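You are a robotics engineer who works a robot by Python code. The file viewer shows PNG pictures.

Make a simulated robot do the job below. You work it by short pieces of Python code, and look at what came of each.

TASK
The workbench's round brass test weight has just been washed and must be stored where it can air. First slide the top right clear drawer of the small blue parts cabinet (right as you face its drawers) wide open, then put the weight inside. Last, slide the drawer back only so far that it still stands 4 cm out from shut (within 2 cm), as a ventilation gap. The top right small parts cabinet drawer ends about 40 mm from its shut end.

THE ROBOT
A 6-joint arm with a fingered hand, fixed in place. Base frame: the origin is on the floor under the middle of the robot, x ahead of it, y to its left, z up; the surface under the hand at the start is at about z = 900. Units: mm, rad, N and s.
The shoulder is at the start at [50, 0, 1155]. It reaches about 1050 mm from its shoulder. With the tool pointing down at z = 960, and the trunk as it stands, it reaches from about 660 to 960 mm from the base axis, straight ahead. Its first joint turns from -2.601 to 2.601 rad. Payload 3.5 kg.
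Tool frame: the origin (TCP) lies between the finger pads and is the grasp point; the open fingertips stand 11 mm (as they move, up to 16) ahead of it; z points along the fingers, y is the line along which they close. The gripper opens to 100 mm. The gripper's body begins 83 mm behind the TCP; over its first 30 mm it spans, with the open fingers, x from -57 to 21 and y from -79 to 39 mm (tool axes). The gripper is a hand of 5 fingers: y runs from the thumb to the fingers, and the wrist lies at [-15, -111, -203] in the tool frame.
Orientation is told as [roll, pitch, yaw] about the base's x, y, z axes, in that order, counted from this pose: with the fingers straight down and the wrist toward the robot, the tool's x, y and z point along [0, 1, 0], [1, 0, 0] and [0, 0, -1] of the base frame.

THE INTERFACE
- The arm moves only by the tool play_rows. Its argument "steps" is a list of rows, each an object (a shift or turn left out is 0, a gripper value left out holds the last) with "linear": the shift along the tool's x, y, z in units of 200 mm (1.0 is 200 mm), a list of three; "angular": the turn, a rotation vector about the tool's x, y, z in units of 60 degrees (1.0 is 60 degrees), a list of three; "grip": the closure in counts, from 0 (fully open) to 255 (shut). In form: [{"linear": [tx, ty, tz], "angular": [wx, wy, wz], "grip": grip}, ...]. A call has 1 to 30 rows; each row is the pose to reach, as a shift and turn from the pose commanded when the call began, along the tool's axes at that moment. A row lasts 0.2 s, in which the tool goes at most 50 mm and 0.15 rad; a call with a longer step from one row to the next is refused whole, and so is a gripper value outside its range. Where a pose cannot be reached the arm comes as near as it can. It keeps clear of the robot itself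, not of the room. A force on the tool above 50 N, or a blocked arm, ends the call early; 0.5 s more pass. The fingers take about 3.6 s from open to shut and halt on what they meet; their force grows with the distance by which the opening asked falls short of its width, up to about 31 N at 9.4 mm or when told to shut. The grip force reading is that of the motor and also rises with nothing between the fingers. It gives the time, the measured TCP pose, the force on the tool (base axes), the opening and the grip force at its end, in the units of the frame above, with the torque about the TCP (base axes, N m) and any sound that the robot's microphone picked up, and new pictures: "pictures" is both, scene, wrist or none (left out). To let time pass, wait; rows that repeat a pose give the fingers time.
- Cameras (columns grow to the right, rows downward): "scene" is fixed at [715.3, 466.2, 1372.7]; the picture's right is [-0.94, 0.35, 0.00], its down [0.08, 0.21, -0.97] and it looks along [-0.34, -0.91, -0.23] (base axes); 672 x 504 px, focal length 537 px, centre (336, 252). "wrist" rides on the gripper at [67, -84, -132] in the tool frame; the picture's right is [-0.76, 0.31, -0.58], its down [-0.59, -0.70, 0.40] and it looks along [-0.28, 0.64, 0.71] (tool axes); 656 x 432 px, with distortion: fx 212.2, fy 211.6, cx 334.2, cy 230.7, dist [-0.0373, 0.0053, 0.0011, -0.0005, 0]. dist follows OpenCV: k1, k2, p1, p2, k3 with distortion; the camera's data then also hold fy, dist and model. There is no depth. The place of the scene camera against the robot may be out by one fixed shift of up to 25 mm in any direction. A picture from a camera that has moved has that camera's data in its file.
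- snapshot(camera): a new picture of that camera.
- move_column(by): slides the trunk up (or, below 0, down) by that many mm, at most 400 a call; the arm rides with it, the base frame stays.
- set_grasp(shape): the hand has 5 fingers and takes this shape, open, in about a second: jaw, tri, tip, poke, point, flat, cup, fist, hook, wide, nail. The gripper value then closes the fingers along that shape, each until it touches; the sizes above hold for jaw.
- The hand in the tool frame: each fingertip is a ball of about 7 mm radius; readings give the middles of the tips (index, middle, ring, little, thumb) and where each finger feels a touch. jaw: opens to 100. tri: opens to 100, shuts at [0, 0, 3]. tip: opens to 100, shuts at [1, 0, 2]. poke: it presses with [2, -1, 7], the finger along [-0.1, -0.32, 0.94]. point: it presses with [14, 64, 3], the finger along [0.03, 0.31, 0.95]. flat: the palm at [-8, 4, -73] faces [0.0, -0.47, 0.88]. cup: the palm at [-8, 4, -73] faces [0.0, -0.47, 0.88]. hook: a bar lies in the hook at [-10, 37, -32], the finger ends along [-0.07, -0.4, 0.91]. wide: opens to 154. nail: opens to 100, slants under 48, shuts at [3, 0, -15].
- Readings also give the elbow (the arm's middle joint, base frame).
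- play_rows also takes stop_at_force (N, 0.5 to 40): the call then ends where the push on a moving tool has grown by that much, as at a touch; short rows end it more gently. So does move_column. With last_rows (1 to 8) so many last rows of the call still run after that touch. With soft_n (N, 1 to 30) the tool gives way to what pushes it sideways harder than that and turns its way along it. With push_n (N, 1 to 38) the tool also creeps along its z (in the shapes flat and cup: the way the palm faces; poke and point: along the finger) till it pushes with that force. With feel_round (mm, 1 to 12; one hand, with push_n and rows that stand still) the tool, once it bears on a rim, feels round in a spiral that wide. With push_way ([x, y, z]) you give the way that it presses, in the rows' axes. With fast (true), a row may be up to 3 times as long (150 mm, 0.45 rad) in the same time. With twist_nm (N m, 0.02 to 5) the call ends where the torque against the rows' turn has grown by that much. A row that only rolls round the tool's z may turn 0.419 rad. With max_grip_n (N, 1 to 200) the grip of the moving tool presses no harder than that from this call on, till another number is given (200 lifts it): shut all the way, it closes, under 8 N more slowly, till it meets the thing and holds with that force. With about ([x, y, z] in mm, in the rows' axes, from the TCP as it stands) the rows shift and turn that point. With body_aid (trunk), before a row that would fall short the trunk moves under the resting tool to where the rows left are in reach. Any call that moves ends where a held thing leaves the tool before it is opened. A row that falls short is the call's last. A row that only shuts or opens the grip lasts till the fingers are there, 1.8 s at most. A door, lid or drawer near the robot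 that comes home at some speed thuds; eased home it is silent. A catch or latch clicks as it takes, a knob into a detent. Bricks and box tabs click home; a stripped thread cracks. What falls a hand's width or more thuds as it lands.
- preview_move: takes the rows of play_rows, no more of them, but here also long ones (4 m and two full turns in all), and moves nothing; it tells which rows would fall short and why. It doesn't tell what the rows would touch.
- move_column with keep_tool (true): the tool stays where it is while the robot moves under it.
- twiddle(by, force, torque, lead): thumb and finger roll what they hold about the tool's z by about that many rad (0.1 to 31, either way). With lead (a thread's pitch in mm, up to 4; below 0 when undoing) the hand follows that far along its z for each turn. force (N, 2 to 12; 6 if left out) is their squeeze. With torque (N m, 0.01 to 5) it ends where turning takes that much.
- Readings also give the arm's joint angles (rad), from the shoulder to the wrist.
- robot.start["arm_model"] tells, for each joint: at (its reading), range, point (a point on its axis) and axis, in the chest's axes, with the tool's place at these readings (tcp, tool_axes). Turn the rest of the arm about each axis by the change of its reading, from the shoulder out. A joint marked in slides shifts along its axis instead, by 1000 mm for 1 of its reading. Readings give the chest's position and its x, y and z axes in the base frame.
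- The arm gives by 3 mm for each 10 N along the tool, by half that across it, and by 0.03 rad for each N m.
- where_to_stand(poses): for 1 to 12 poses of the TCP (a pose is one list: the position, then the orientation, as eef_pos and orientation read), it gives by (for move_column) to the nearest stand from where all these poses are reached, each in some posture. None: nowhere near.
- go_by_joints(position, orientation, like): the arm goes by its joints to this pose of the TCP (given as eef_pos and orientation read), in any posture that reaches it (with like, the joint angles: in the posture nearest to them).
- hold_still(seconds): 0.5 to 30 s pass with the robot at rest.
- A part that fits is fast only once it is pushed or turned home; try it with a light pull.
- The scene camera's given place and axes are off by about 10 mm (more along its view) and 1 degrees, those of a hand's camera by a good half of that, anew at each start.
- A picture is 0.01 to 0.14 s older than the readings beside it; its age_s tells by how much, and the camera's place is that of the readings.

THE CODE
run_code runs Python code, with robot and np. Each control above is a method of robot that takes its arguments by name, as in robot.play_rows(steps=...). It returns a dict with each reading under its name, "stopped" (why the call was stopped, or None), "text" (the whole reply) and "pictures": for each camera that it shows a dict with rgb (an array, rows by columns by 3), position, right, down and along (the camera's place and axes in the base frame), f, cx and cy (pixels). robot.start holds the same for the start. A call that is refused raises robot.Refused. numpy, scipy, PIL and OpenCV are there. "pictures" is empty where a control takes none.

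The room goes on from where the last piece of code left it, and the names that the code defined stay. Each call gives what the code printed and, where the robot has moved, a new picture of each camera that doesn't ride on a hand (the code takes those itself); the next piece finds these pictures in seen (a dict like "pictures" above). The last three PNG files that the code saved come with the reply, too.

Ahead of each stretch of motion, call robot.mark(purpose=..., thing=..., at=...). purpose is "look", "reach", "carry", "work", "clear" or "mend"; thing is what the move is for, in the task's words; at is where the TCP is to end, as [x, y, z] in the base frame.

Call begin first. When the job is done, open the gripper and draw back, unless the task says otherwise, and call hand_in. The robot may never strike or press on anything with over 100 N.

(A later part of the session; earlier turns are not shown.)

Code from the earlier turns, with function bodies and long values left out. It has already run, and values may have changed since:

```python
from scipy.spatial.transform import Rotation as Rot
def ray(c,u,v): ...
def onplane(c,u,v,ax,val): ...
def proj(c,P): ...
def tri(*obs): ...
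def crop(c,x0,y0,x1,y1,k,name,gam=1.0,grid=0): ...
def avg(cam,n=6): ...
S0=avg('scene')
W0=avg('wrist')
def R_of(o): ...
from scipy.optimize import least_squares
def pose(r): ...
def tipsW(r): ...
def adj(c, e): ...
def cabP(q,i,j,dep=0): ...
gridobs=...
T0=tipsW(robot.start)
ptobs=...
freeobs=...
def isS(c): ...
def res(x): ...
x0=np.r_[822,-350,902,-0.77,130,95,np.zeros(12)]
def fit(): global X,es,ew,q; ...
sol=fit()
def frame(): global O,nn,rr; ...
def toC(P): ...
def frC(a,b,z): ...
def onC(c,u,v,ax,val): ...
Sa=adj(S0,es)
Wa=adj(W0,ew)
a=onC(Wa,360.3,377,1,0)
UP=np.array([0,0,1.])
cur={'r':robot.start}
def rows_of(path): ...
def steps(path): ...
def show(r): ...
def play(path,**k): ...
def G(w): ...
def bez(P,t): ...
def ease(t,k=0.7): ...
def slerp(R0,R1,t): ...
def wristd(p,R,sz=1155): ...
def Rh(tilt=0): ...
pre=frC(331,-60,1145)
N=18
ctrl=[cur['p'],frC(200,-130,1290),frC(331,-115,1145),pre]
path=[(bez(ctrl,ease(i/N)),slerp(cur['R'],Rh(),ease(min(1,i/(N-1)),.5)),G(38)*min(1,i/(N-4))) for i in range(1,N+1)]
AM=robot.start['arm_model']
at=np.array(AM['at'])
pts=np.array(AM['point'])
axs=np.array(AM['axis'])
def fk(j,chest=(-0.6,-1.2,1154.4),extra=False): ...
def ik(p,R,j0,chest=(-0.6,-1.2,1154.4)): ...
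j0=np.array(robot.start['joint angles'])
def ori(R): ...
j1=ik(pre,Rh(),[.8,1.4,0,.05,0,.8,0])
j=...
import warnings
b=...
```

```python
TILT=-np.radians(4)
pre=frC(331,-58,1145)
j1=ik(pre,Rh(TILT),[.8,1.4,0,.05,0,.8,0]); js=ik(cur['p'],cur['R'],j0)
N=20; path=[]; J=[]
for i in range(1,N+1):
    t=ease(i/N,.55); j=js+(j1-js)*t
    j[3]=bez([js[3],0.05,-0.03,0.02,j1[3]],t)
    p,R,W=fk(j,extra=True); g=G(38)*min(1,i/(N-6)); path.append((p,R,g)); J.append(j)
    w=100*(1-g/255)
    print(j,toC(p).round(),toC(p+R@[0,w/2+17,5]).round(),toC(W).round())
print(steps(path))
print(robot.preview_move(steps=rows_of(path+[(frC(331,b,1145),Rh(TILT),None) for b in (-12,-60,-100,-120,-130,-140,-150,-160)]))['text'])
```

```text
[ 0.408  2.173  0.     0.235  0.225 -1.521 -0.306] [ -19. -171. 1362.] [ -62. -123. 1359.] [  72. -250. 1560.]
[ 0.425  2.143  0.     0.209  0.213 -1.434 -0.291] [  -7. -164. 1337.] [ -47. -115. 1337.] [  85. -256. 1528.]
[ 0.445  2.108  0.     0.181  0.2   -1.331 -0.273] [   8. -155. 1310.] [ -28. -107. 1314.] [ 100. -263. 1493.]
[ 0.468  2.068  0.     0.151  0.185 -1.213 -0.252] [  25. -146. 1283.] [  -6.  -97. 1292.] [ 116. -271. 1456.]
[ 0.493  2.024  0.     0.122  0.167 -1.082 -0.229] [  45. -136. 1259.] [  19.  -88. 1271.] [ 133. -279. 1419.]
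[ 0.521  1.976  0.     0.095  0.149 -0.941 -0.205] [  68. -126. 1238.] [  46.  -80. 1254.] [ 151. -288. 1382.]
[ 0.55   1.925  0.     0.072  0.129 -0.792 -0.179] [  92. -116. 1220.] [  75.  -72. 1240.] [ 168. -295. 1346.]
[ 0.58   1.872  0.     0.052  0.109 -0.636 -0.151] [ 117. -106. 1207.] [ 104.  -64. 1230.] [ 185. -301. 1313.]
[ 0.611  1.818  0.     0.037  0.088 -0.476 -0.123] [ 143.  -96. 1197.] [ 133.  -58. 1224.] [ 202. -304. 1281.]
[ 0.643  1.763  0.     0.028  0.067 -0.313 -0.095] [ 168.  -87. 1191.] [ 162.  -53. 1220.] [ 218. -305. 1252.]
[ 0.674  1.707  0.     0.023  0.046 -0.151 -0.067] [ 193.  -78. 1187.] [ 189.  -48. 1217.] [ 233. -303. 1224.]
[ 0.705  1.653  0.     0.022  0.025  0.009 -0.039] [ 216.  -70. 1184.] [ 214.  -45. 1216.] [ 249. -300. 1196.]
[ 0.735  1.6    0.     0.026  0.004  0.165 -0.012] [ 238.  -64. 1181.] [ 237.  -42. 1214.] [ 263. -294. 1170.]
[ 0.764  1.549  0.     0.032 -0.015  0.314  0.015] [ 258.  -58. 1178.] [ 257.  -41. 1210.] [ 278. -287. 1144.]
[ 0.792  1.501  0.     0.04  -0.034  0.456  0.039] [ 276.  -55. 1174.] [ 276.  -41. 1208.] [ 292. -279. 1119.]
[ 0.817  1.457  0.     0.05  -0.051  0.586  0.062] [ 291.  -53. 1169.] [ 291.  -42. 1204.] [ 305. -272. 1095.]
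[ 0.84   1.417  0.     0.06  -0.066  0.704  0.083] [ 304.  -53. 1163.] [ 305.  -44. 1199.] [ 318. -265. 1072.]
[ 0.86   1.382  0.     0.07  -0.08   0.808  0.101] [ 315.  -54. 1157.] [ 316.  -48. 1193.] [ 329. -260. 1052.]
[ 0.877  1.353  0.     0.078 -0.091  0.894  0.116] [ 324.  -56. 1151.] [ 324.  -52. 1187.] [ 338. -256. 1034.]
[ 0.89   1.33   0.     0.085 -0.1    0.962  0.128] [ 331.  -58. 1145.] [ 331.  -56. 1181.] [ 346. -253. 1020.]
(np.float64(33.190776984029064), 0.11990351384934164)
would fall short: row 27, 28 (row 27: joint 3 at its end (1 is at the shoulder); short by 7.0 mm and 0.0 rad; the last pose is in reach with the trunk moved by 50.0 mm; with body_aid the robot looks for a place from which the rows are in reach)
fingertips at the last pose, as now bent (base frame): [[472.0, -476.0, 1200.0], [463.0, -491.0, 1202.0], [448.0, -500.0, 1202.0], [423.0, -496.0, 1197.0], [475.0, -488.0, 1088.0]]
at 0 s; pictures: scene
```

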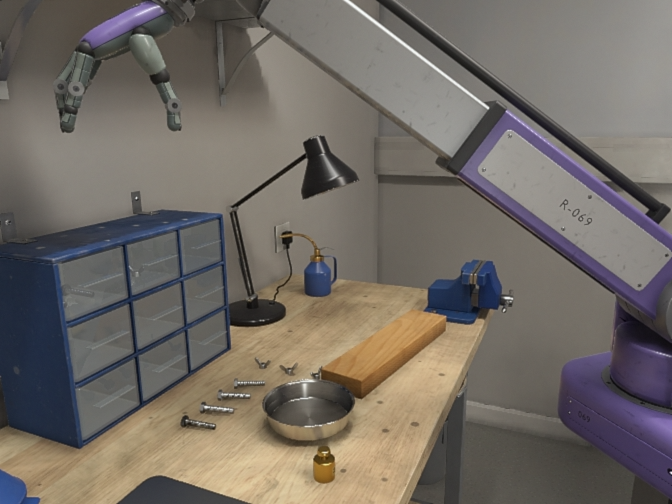

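```python
robot.mark(purpose='reach',thing='top right clear drawer of the parts cabinet',at=list(map(float,frC(331,-12,1145))))
r=play(path)
r1=r
S1=avg('scene');W1=avg('wrist')
crop(W1,0,0,656,432,2,'a.png',grid=50)
crop(S1,160,195,340,335,7,'b.png',grid=10)
```

```text
time_s: 5.0
eef_pos: [543.8, -553.6, 1144.3]
orientation: [3.137, -1.504, 2.368]
contact_force: [0.2, -0.5, 0.1]
moment: [0.02, -0.03, -0.02]
grip_width: 35.9
gripper_force: 0.1
shape: jaw
fingertips: [[6.0, 25.8, 4.4], [-10.7, 25.9, 4.0], [-26.8, 27.4, 1.4], [-43.5, 28.9, -12.6], [0.1, -27.3, 3.2]]
joint angles: [0.892, 1.33, 0.0, 0.084, -0.105, 0.96, 0.134]
elbow: [331.2, -351.2, 1044.5]
joints allow a turn about the tool's z of: [2.793, -2.967]
trunk travel left (down, up): [-650.0, 60.0]
chest position: [0.4, -0.1, 1154.0]
chest axes: [[1.0, 0.0, -0.0003], [0.0, 1.0, 0.0004], [0.0003, -0.0004, 1.0]]
t 5.0 stopped None C [ 329.689  -57.898 1144.3  ] pos [543.8, -553.6, 1144.3] ori [3.137, -1.504, 2.368]
 F(a,b,z) [0.214 0.494 0.1  ] M [0.02, -0.03, -0.02] w 35.9 gf 0.1
at 5 s; pictures: scene, a.png, b.png
```

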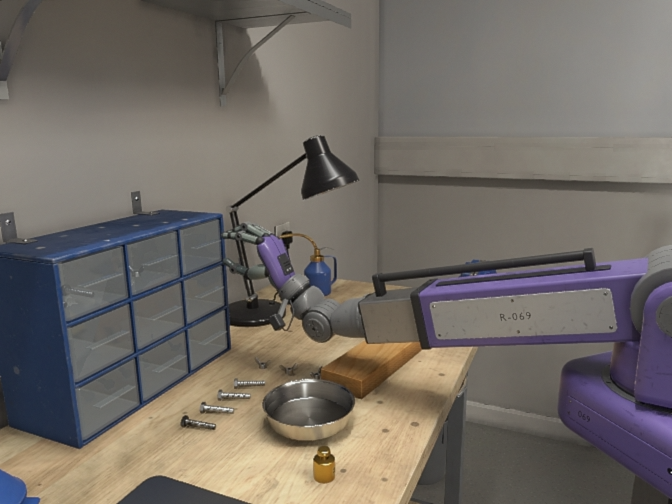

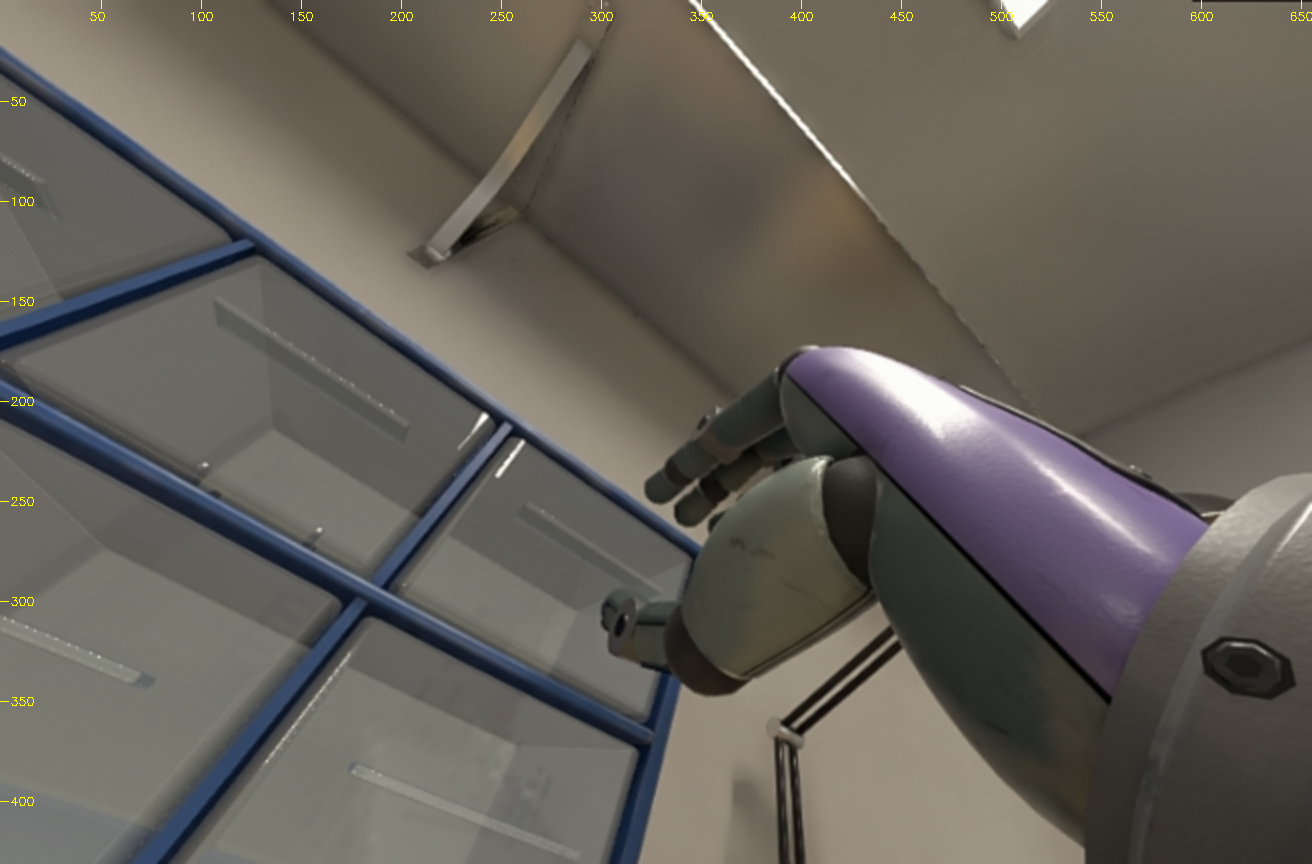

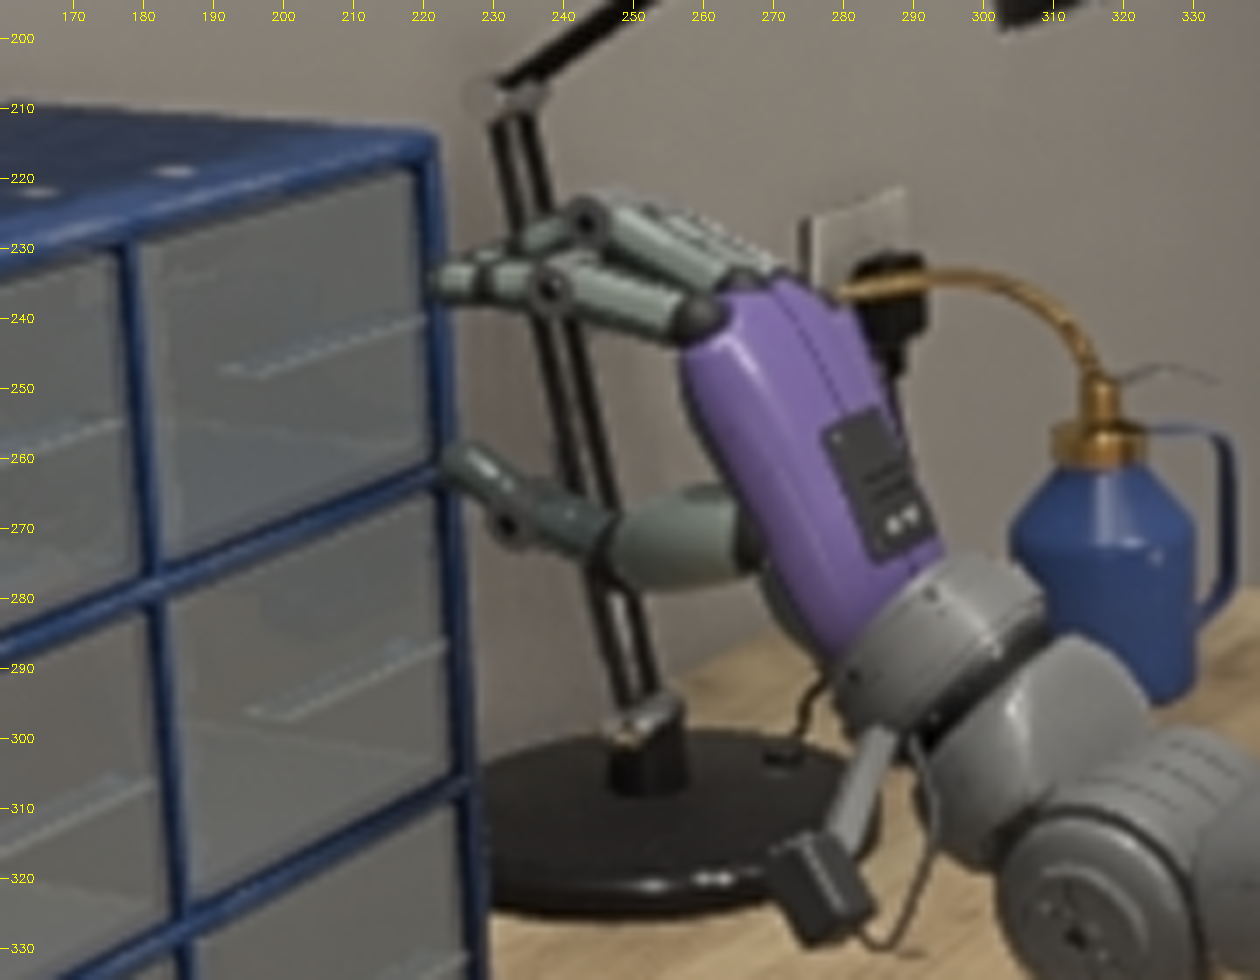

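```python
T1=tipsW(r1)
print(proj(adj(S1,es),T1),proj(adj(W1,ew),T1))
for i,j in((1,3),(2,3),(3,3),(2,2),(3,2)): print(i,j,proj(adj(W1,ew),cabP(q,i,j)))
crop(W1,160,190,370,432,5,'a.png',grid=10,gam=.8)
crop(W1,60,100,280,250,5,'b.png',grid=10,gam=.8)
```

```text
[[223.691 235.24 ]
 [228.916 233.547]
 [234.766 231.417]
 [245.523 230.051]
 [226.133 261.232]] [[328.658 244.031]
 [343.43  254.689]
 [358.979 262.505]
 [383.636 266.917]
 [311.526 304.284]]
1 3 [[132.443 124.684]]
2 3 [[257.48  214.544]]
3 3 [[350.846 281.022]]
2 2 [[187.752 299.598]]
3 2 [[327.184 372.421]]
at 5 s; pictures: a.png, b.png
```

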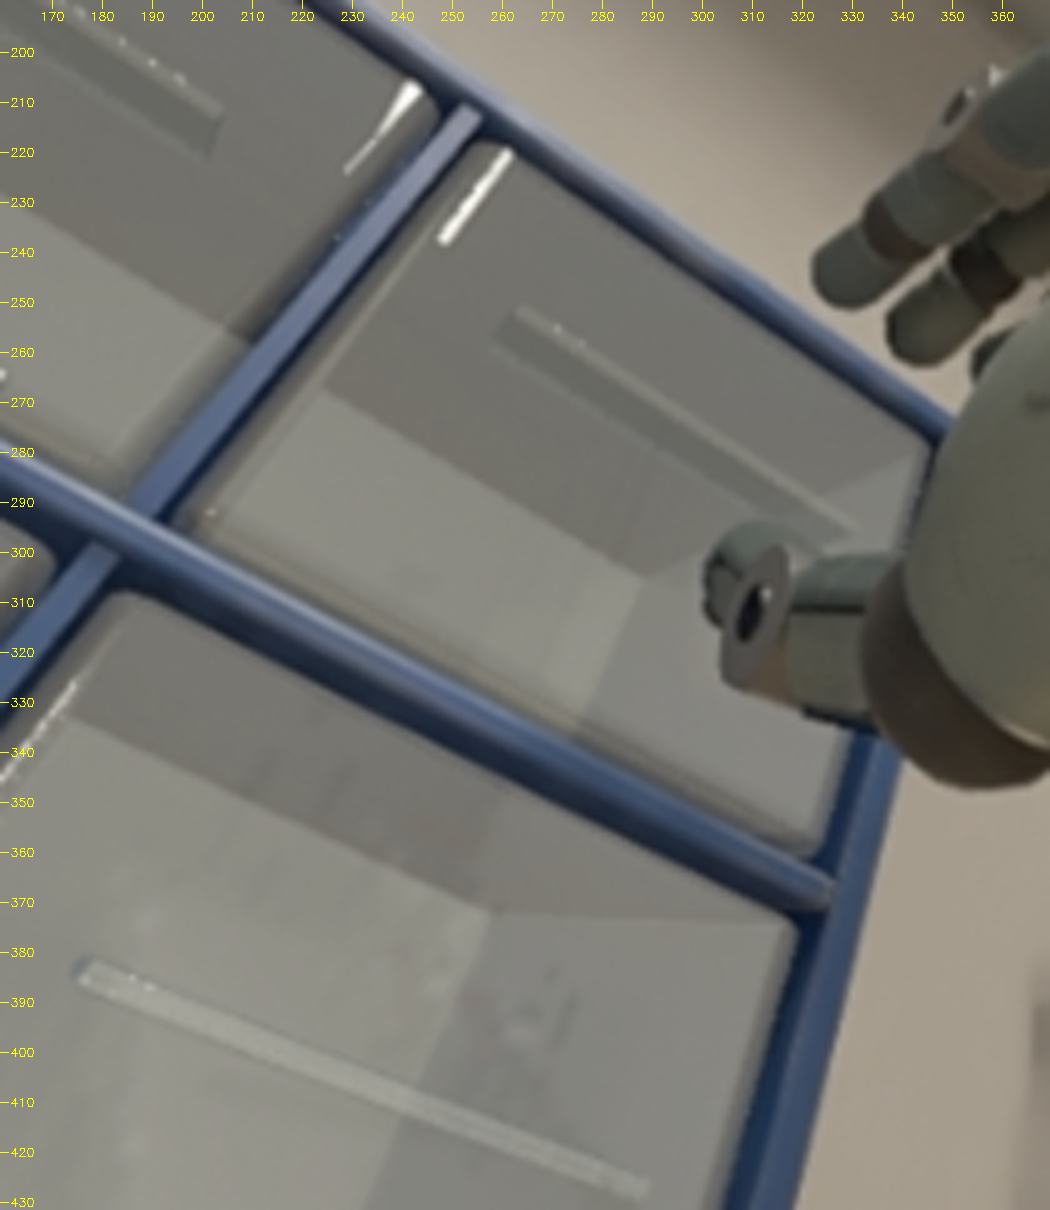

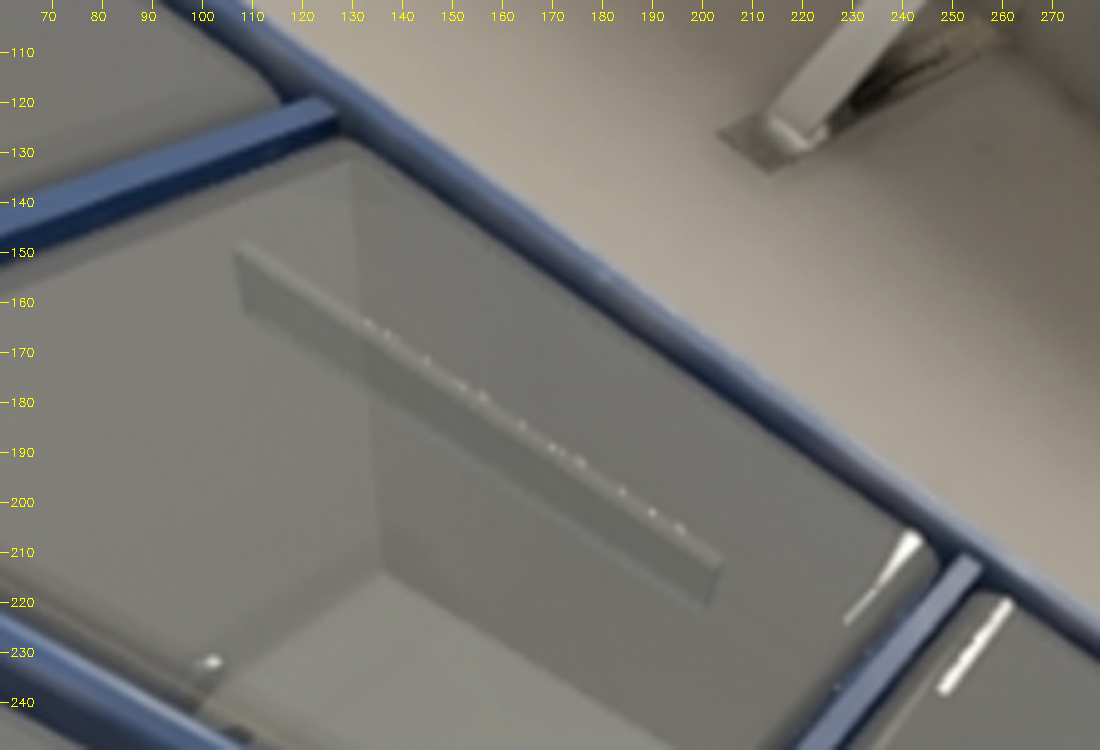

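```python
gridobs+=[(W1,1,3,127.5,118.7),(W1,2,3,255.3,210.3),(W1,3,3,351,276),(W1,2,2,184.3,295.3),(W1,3,2,329,368.5)]
ptobs+=[(S1,T1[0],224,234.8,.8),(S1,T1[4],226,261.5,.8),(W1,T1[0],329.3,244,1),(W1,T1[1],344,255.3,1),(W1,T1[4],310.5,303,1.5)]
Oold,rold,nold=O,rr,nn
sol=fit(); frame(); print(sol.fun[38:48])
Sa=adj(S0,es);Wa=adj(W0,ew);W1a=adj(W1,ew)
print('TCP',toC(r1['eef_pos']))
for n_,o in dict(tipL=[(Sa,196,248.3),(W1a,262.5,251.5)],tipR=[(Sa,220.3,240.3),(W1a,330.5,295.7)],rootL=[(Sa,190.8,247.5),(W1a,258.3,257)],
   mtipL=[(Sa,147,264.7),(W1a,107.5,148.5),(Wa,354.7,381.5)],mtipR=[(Sa,177,254.7),(W1a,204,212.5),(Wa,369,425.5)],mrootL=[(W1a,109.5,161),(Wa,360.3,377)],mrootR=[(W1a,202,220.5),(Wa,374.5,419.5)]).items():
    P,e=tri(*o); print(n_,toC(P),e)
```

```text
q [ 816.178 -358.023  903.144   -0.79   129.303   97.291] -45.23888669800315 sd [0.961 1.506 1.128 0.004 0.449 0.417] 0.20189361974192582
es [ 4.199 -9.705  4.105] [-0.554  0.676  0.87 ] ew [3.741 1.035 5.668] [-0.109  0.288  0.271]
rms 0.5642565724841607 1.4784723866811949
[ 0.067  0.715  0.525 -1.063  0.609  0.805  0.061 -0.525 -1.188  0.523]
TCP [ 331.117  -52.927 1144.3  ]
tipL [ 285.66   -15.289 1150.653] [0.0, 0.0]
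tipR [ 360.516  -15.821 1150.239] [0.4, 0.4]
rootL [ 286.3     -2.745 1151.035] [0.1, 0.1]
mtipL [ 157.759  -17.093 1150.752] [1.4, 0.2, 1.4]
mtipR [ 231.975  -17.031 1150.598] [1.1, 0.2, 1.2]
mrootL [ 157.679   -3.497 1151.013] [0.4, 0.4]
mrootR [ 231.899   -2.951 1151.314] [0.2, 0.2]
at 5 s; pictures: none, as the robot has not moved
```

```python
ZT=1150.5; AT=322
RH=Rh(TILT)
tgt=frC(AT,-16,ZT); c0=cur['p'].copy(); R0=cur['R'].copy()
ctrl=[c0,frC(AT+1,-42,ZT-.5),frC(AT,-32,ZT),tgt]
path=[(bez(ctrl,i/8),slerp(R0,RH,min(1,i/4)),G(38-(38-20)*i/8)) for i in range(1,9)]
path+=[(frC(AT,b,ZT),RH,G(20)) for b in (-14.7,-13.7,-12.9,-12.2)]
robot.mark(purpose='reach',thing='tab of the top right clear drawer',at=list(map(float,path[-1][0])))
r=play(path,stop_at_force=3)
S2=avg('scene');W2=avg('wrist')
crop(W2,240,190,400,340,6,'a.png',grid=10,gam=.8)
crop(S2,170,205,280,295,10,'b.png',grid=10)
```

```text
time_s: 8.3
eef_pos: [577.1, -575.8, 1150.8]
orientation: [3.134, -1.505, 2.36]
contact_force: [-1.9, 1.3, 0.8]
moment: [-0.01, 0.0, 0.0]
grip_width: 20.0
gripper_force: 0.1
shape: jaw
fingertips: [[6.0, 17.4, 3.2], [-10.5, 17.8, 3.7], [-27.5, 17.9, 1.6], [-42.6, 18.5, -12.4], [-0.2, -17.3, 3.5]]
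touch: [-, -, -, -, [4.6, -18.9, 11.8]]
joint angles: [0.867, 1.356, 0.0, 0.12, -0.075, 0.93, 0.098]
elbow: [364.9, -371.8, 1048.5]
joints allow a turn about the tool's z of: [2.793, -2.793]
trunk travel left (down, up): [-650.0, 60.0]
chest position: [0.3, 0.1, 1154.0]
chest axes: [[1.0, 0.0, -0.0002], [0.0, 1.0, 0.0003], [0.0002, -0.0003, 1.0]]
stopped in row 12: the force on the tool changed by as much as was asked; the commanded pose now lies on the row's line, as far along as the tool got
t 8.3 stopped stopped in row 12: the force on the tool changed by as much as was asked; the commanded pose now lies on the row's line, as far along as the tool got C [ 323.105  -13.715 1150.8  ] pos [577.1, -575.8, 1150.8] ori [3.134, -1.505, 2.36]
 F(a,b,z) [ 0.434 -2.261  0.8  ] M [-0.01, 0.0, 0.0] w 20.0 gf 0.1
at 8 s; pictures: scene, a.png, b.png
```

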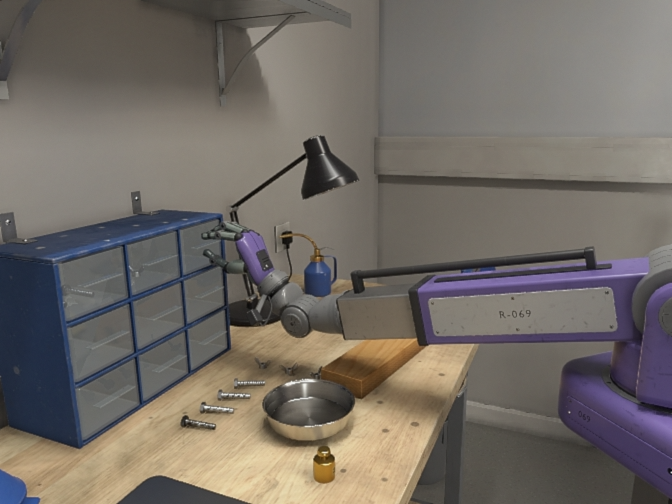

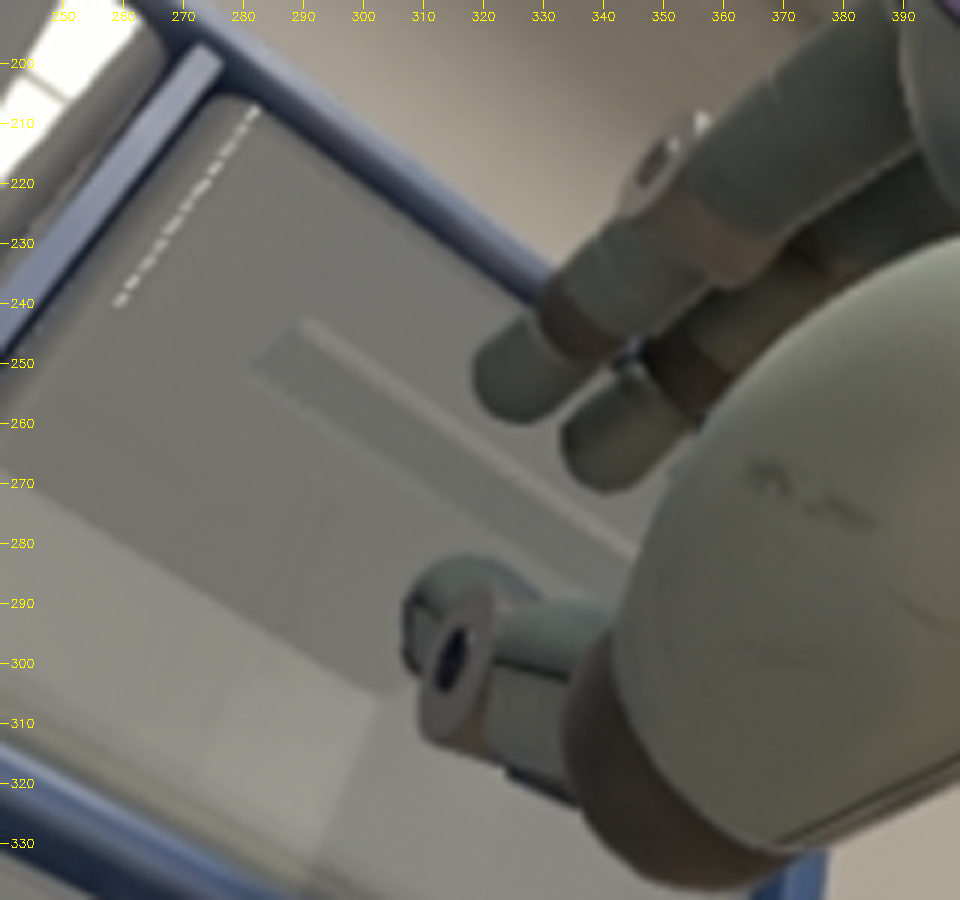

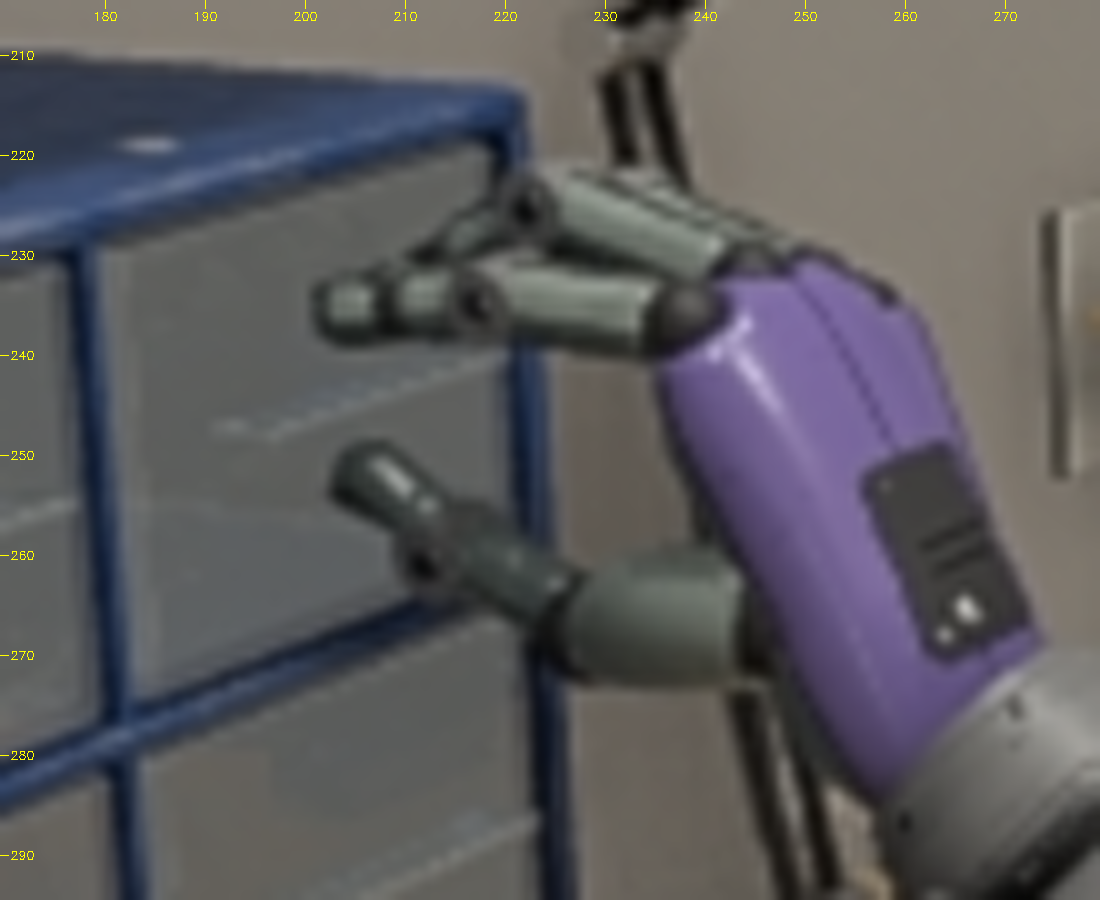

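```python
p=cur['p'].copy()
robot.mark(purpose='reach',thing='tab of the top right clear drawer',at=list(map(float,p)))
r=play([(p,cur['R'],255)],max_grip_n=25)
S3=avg('scene',3);W3=avg('wrist',3)
crop(W3,240,190,400,340,6,'a.png',grid=10,gam=.8)
crop(S3,170,205,280,295,10,'b.png',grid=10)
```

```text
time_s: 10.7
eef_pos: [578.3, -577.6, 1148.9]
orientation: [-3.056, -1.504, 2.267]
contact_force: [0.2, 1.4, -0.4]
mean force: [-0.47, 1.05, 0.34]
moment: [-0.12, 0.17, -0.05]
grip_width: 2.3
gripper_force: 24.9
shape: jaw
fingertips: [[4.9, 7.6, 2.1], [-10.7, 7.4, 4.0], [-27.7, 7.0, 1.7], [-43.0, 7.3, -11.0], [-0.2, -5.0, 1.9]]
touch: [[4.5, 3.2, 0.9], [-11.6, 3.4, 3.8], [-28.5, 3.3, 0.0], -, [-0.1, 0.1, 3.5]]
joint angles: [0.869, 1.356, 0.0, 0.12, -0.08, 0.93, 0.096]
elbow: [367.3, -376.0, 1045.4]
joints allow a turn about the tool's z of: [2.793, -2.793]
trunk travel left (down, up): [-650.0, 60.0]
chest position: [0.8, -0.3, 1154.0]
chest axes: [[1.0, 0.0, -0.0006], [0.0, 1.0, 0.0006], [0.0006, -0.0006, 1.0]]
t 10.7 stopped None C [ 323.52   -11.592 1148.9  ] pos [578.3, -577.6, 1148.9] ori [-3.056, -1.504, 2.267]
 F(a,b,z) [-1.128 -0.853 -0.4  ] M [-0.12, 0.17, -0.05] w 2.3 gf 24.9
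at 11 s; pictures: scene, a.png, b.png
```

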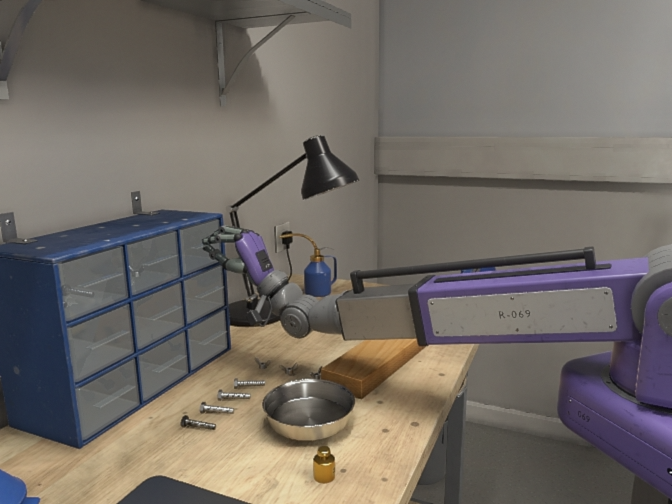

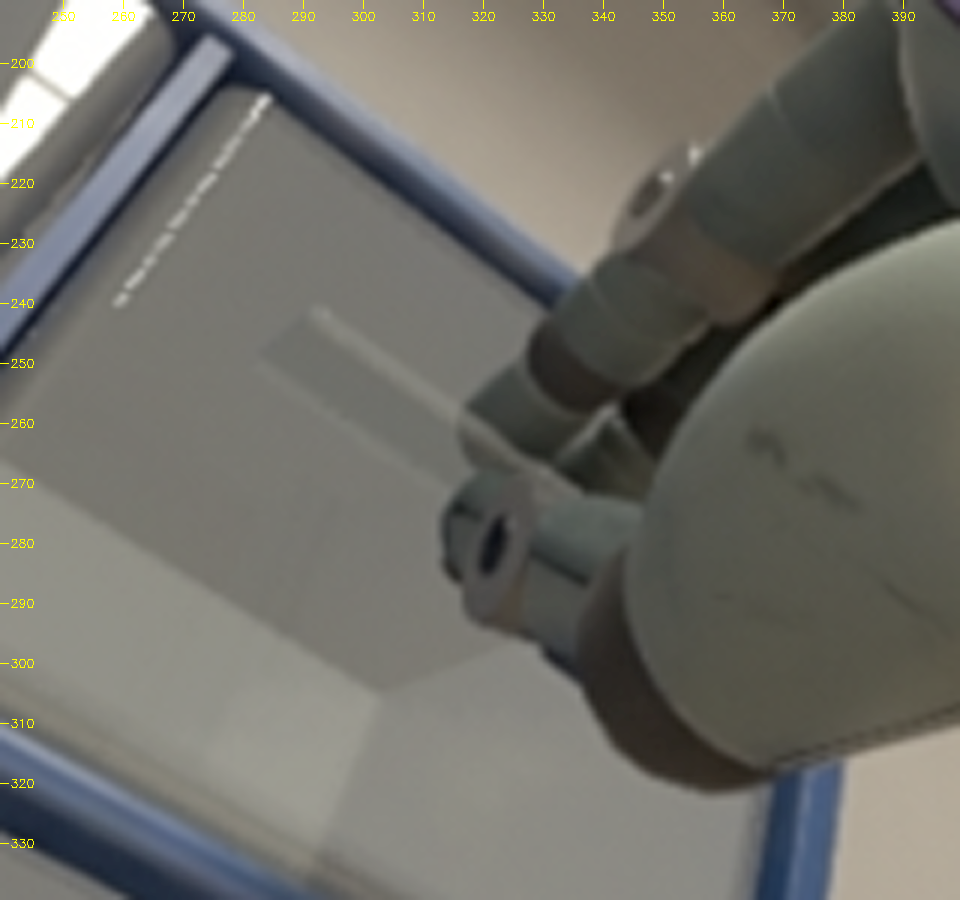

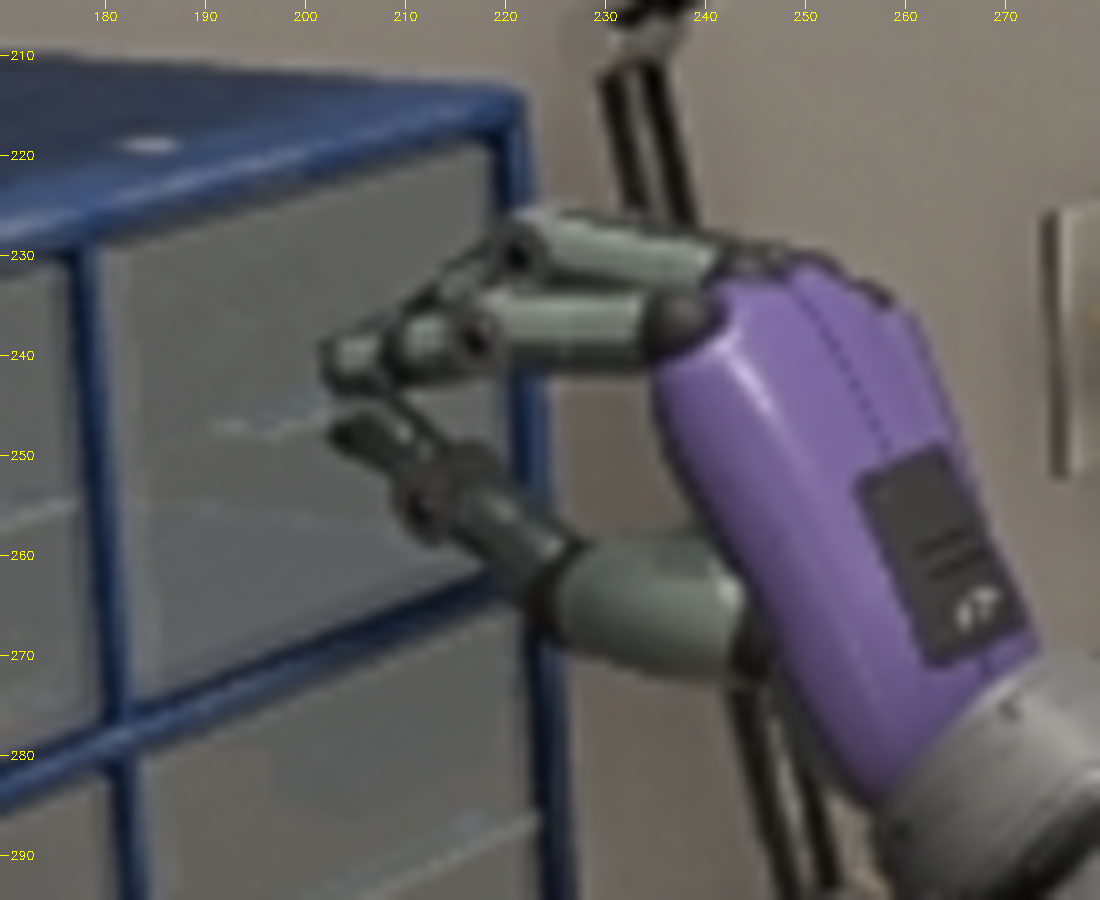

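```python
W2a=adj(W2,ew)
print(onC(W1a,288,305,0,384),onC(W1a,288,305,2,1190),onC(W2a,303,305,0,384),onC(W2a,303,305,2,1190))
print(onC(W1a,257.5,372,0,384), onC(W1a,136,214,0,255))
pg=cur['p'].copy(); bg=toC(cur['r']['eef_pos'])[1]
path=[(pg-nn*d,cur['R'],None) for d in [2,5]+list(range(10,126,5))]
print(robot.preview_move(steps=rows_of(path))['text'])
```

```text
[ 384.     159.121 1193.911] [ 380.816  149.586 1190.   ] [ 384.     159.732 1196.362] [ 378.12   145.605 1190.   ]
[ 384.     161.691 1093.315] [ 255.    -138.762 1071.788]
would fall short: row 26 (row 26: joint 3 at its end (1 is at the shoulder); short by 4.0 mm and 0.0 rad; the last pose is in reach with the trunk moved by 50.0 mm; with body_aid the robot looks for a place from which the rows are in reach)
fingertips at the last pose, as now bent (base frame): [[495.0, -485.0, 1158.0], [485.0, -497.0, 1158.0], [470.0, -507.0, 1157.0], [451.0, -509.0, 1156.0], [492.0, -489.0, 1145.0]]
at 11 s; pictures: scene
```

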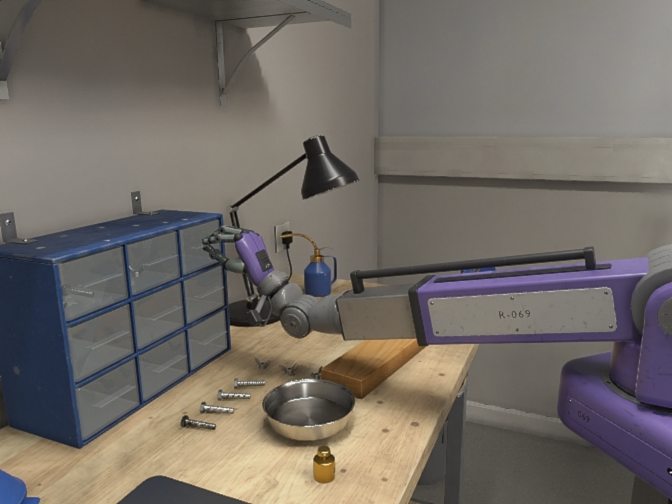

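```python
Rg=cur['R'].copy()
def tiltR(R,a): return Rot.from_rotvec(rr*a).as_matrix()@R
print((tiltR(Rg,.03)[:,2]), Rg[:,2])
path=[(pg-nn*d,tiltR(Rg,np.radians(2)*d/120),None) for d in [2,5]+list(range(10,116,5))+[118,120]]
pv=robot.preview_move(steps=rows_of(path))['text']; print(pv)
assert 'would fall short' not in pv
robot.mark(purpose='work',thing='top right clear drawer: slide it wide open',at=list(map(float,path[-1][0])))
r=play(path,stop_at_force=8)
print('pulled',bg-toC(r['eef_pos'])[1]); r4=r
S4=avg('scene');W4=avg('wrist')
crop(W4,130,150,430,432,4,'a.png',grid=10,gam=.8)
crop(S4,160,195,310,315,8,'b.png',grid=10)
```

```text
[ 0.701 -0.707  0.096] [ 0.703 -0.708  0.066]
every row is in reach
fingertips at the last pose, as now bent (base frame): [[498.0, -488.0, 1159.0], [488.0, -501.0, 1158.0], [474.0, -511.0, 1157.0], [454.0, -512.0, 1156.0], [495.0, -493.0, 1146.0]]
time_s: 16.3
eef_pos: [493.7, -491.4, 1150.0]
orientation: [-3.057, -1.476, 2.271]
contact_force: [0.0, -1.6, -1.8]
moment: [-0.09, 0.2, 0.07]
grip_width: 0.0
gripper_force: 24.7
shape: jaw
fingertips: [[5.0, 6.9, 2.1], [-10.2, 6.7, 4.5], [-27.4, 6.7, -0.5], [-43.0, 7.3, -11.0], [0.1, -5.3, 3.4]]
touch: [[6.3, 1.3, 1.1], [-9.9, 2.3, 2.9], [-28.9, 2.3, 0.1], -, [-0.3, -0.6, 4.3]]
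joint angles: [0.89, 1.295, 0.0, 0.01, -0.096, 1.025, 0.113]
elbow: [285.0, -292.8, 1046.4]
joints allow a turn about the tool's z of: [0.698, -1.222]
trunk travel left (down, up): [-650.0, 60.0]
chest position: [0.6, -0.6, 1154.0]
chest axes: [[1.0, 0.0, -0.0004], [0.0, 1.0, 0.0009], [0.0004, -0.0009, 1.0]]
t 16.3 stopped None C [ 322.892 -132.37  1150.   ] pos [493.7, -491.4, 1150.0] ori [-3.057, -1.476, 2.271]
 F(a,b,z) [ 1.127  1.136 -1.8  ] M [-0.09, 0.2, 0.07] w 0.0 gf 24.7
pulled 120.77750556671732
at 16 s; pictures: scene, a.png, b.png
```

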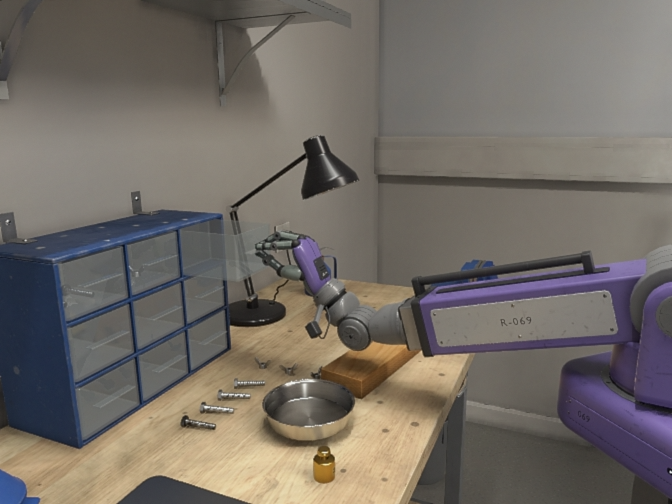

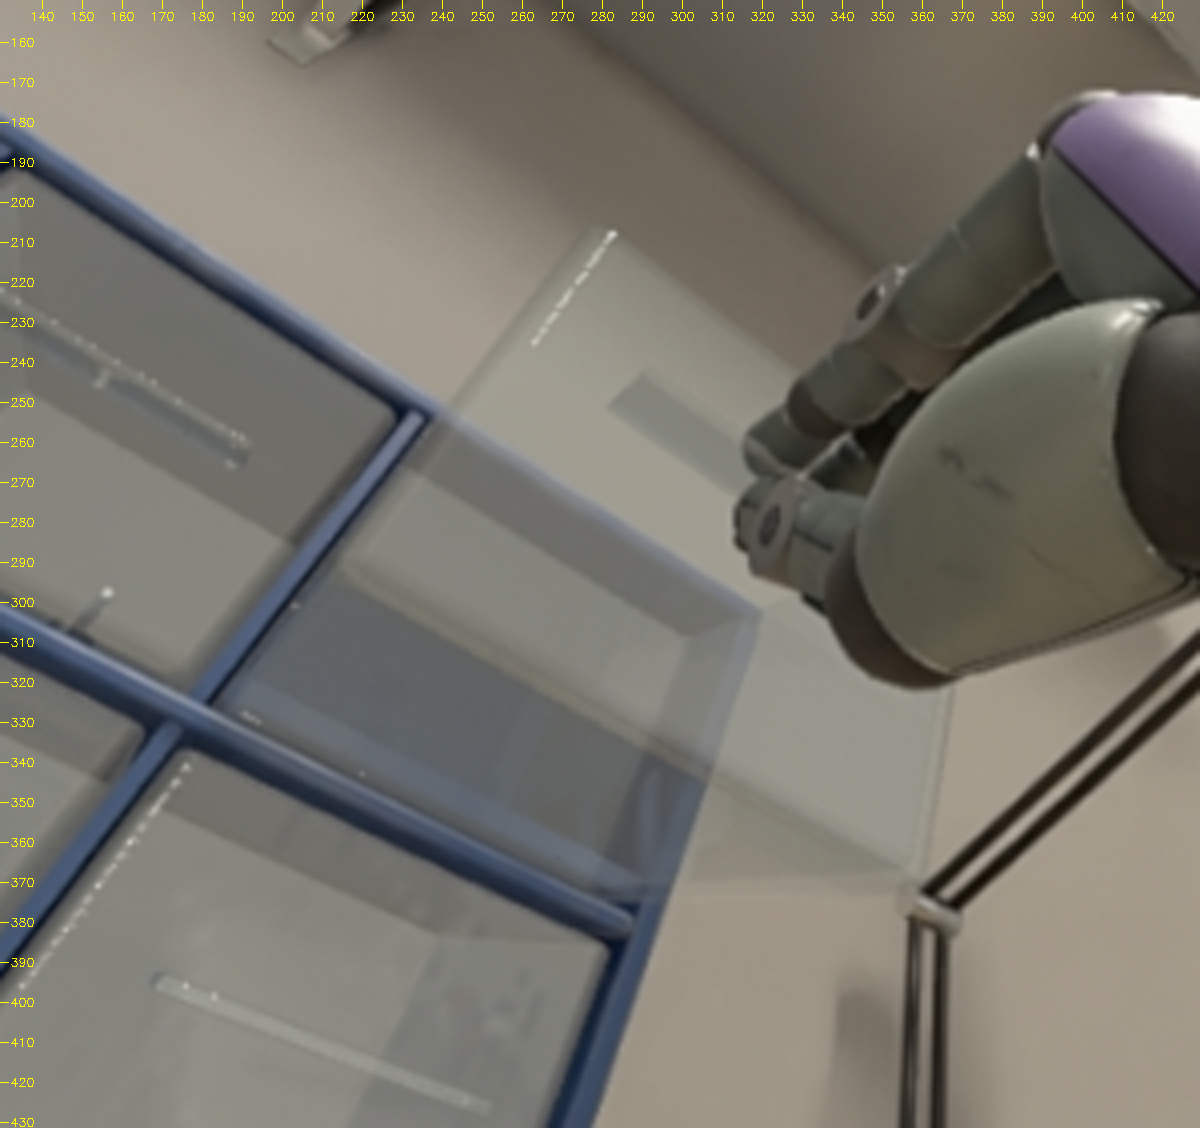

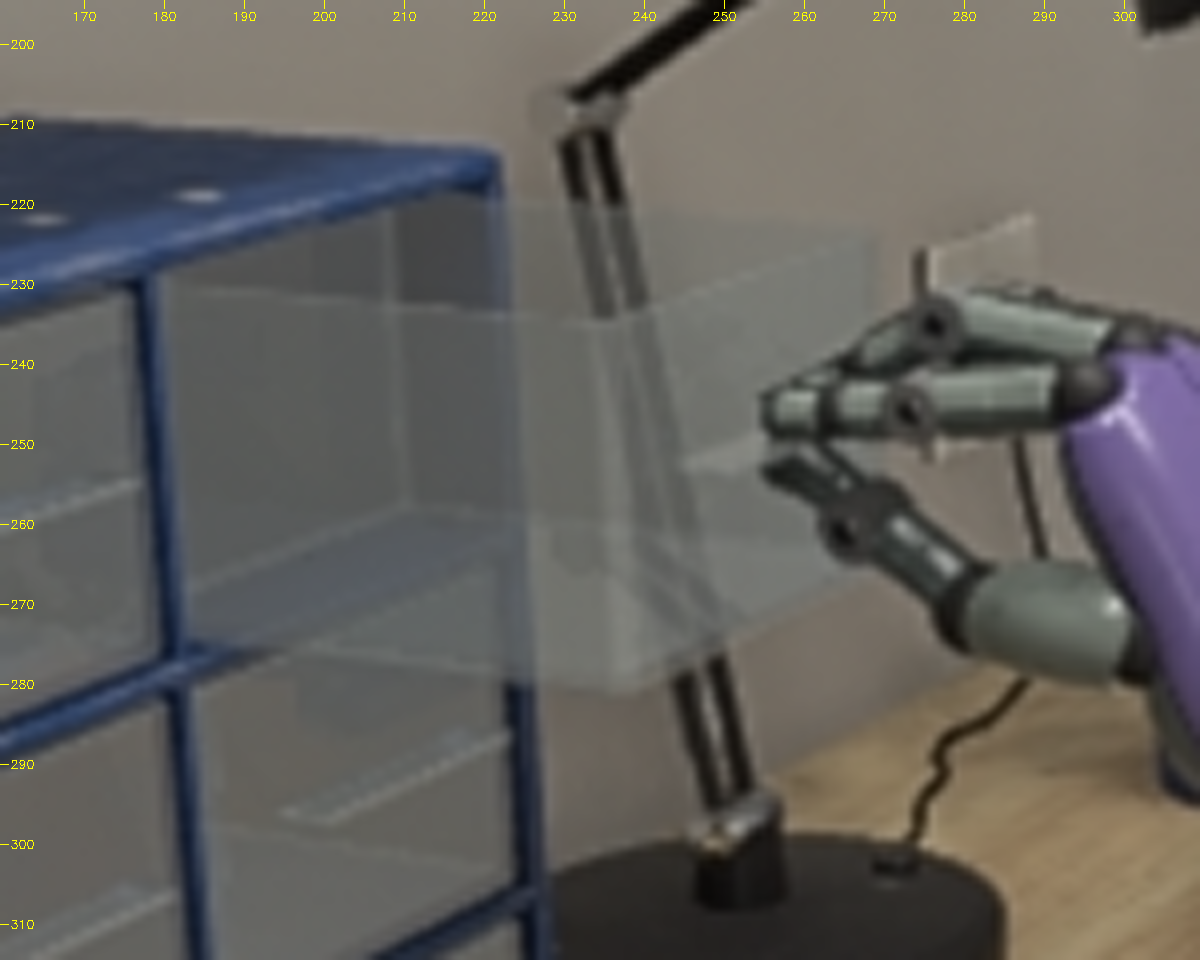

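```python
W4a=adj(W4,ew)
for n_,o in dict(FLtop=[(Sa,235.5,234.5),(W4a,280.5,206.5)],FLbot=[(Sa,237.5,281),(W4a,210.5,292)],FRtop=[(Sa,268.5,223.5),(W4a,376,284)],BRtop=[(Sa,208,218.5),(W4a,301.5,308.5)]).items():
    P,e=tri(*o); print(n_,toC(P),e)
print('FRbot',onC(W4a,361,373,1,-121),'back floor',onC(Sa,210,258,0,381))
print('bottle',onC(Wa,116,145,2,901),'scale',onC(Wa,100,360,2,915),onC(Wa,220,322,2,915))
crop(S4,300,435,350,490,18,'a.png',grid=5)
crop(W0,80,400,130,432,18,'b.png',grid=5)
for z in (898,900,902):
    P=onplane(Sa,323.6,482.6,2,z); print(z,P)
```

```text
FLtop [ 266.256 -119.418 1188.693] [0.1, 0.1]
FLbot [ 263.658 -118.991 1103.147] [1.4, 1.4]
FRtop [ 387.982 -113.681 1186.406] [0.5, 0.5]
BRtop [ 379.047   24.733 1188.907] [0.1, 0.1]
FRbot [ 379.195 -121.    1101.665] back floor [ 381.      28.064 1104.862]
bottle [-528.407 -333.802  901.   ] scale [ -25.761 -371.808  915.   ] [ -24.787 -170.823  915.   ]
898 [ 499.084 -143.656  898.   ]
900 [ 499.953 -141.149  900.   ]
902 [ 500.823 -138.643  902.   ]
at 16 s; pictures: a.png, b.png
```

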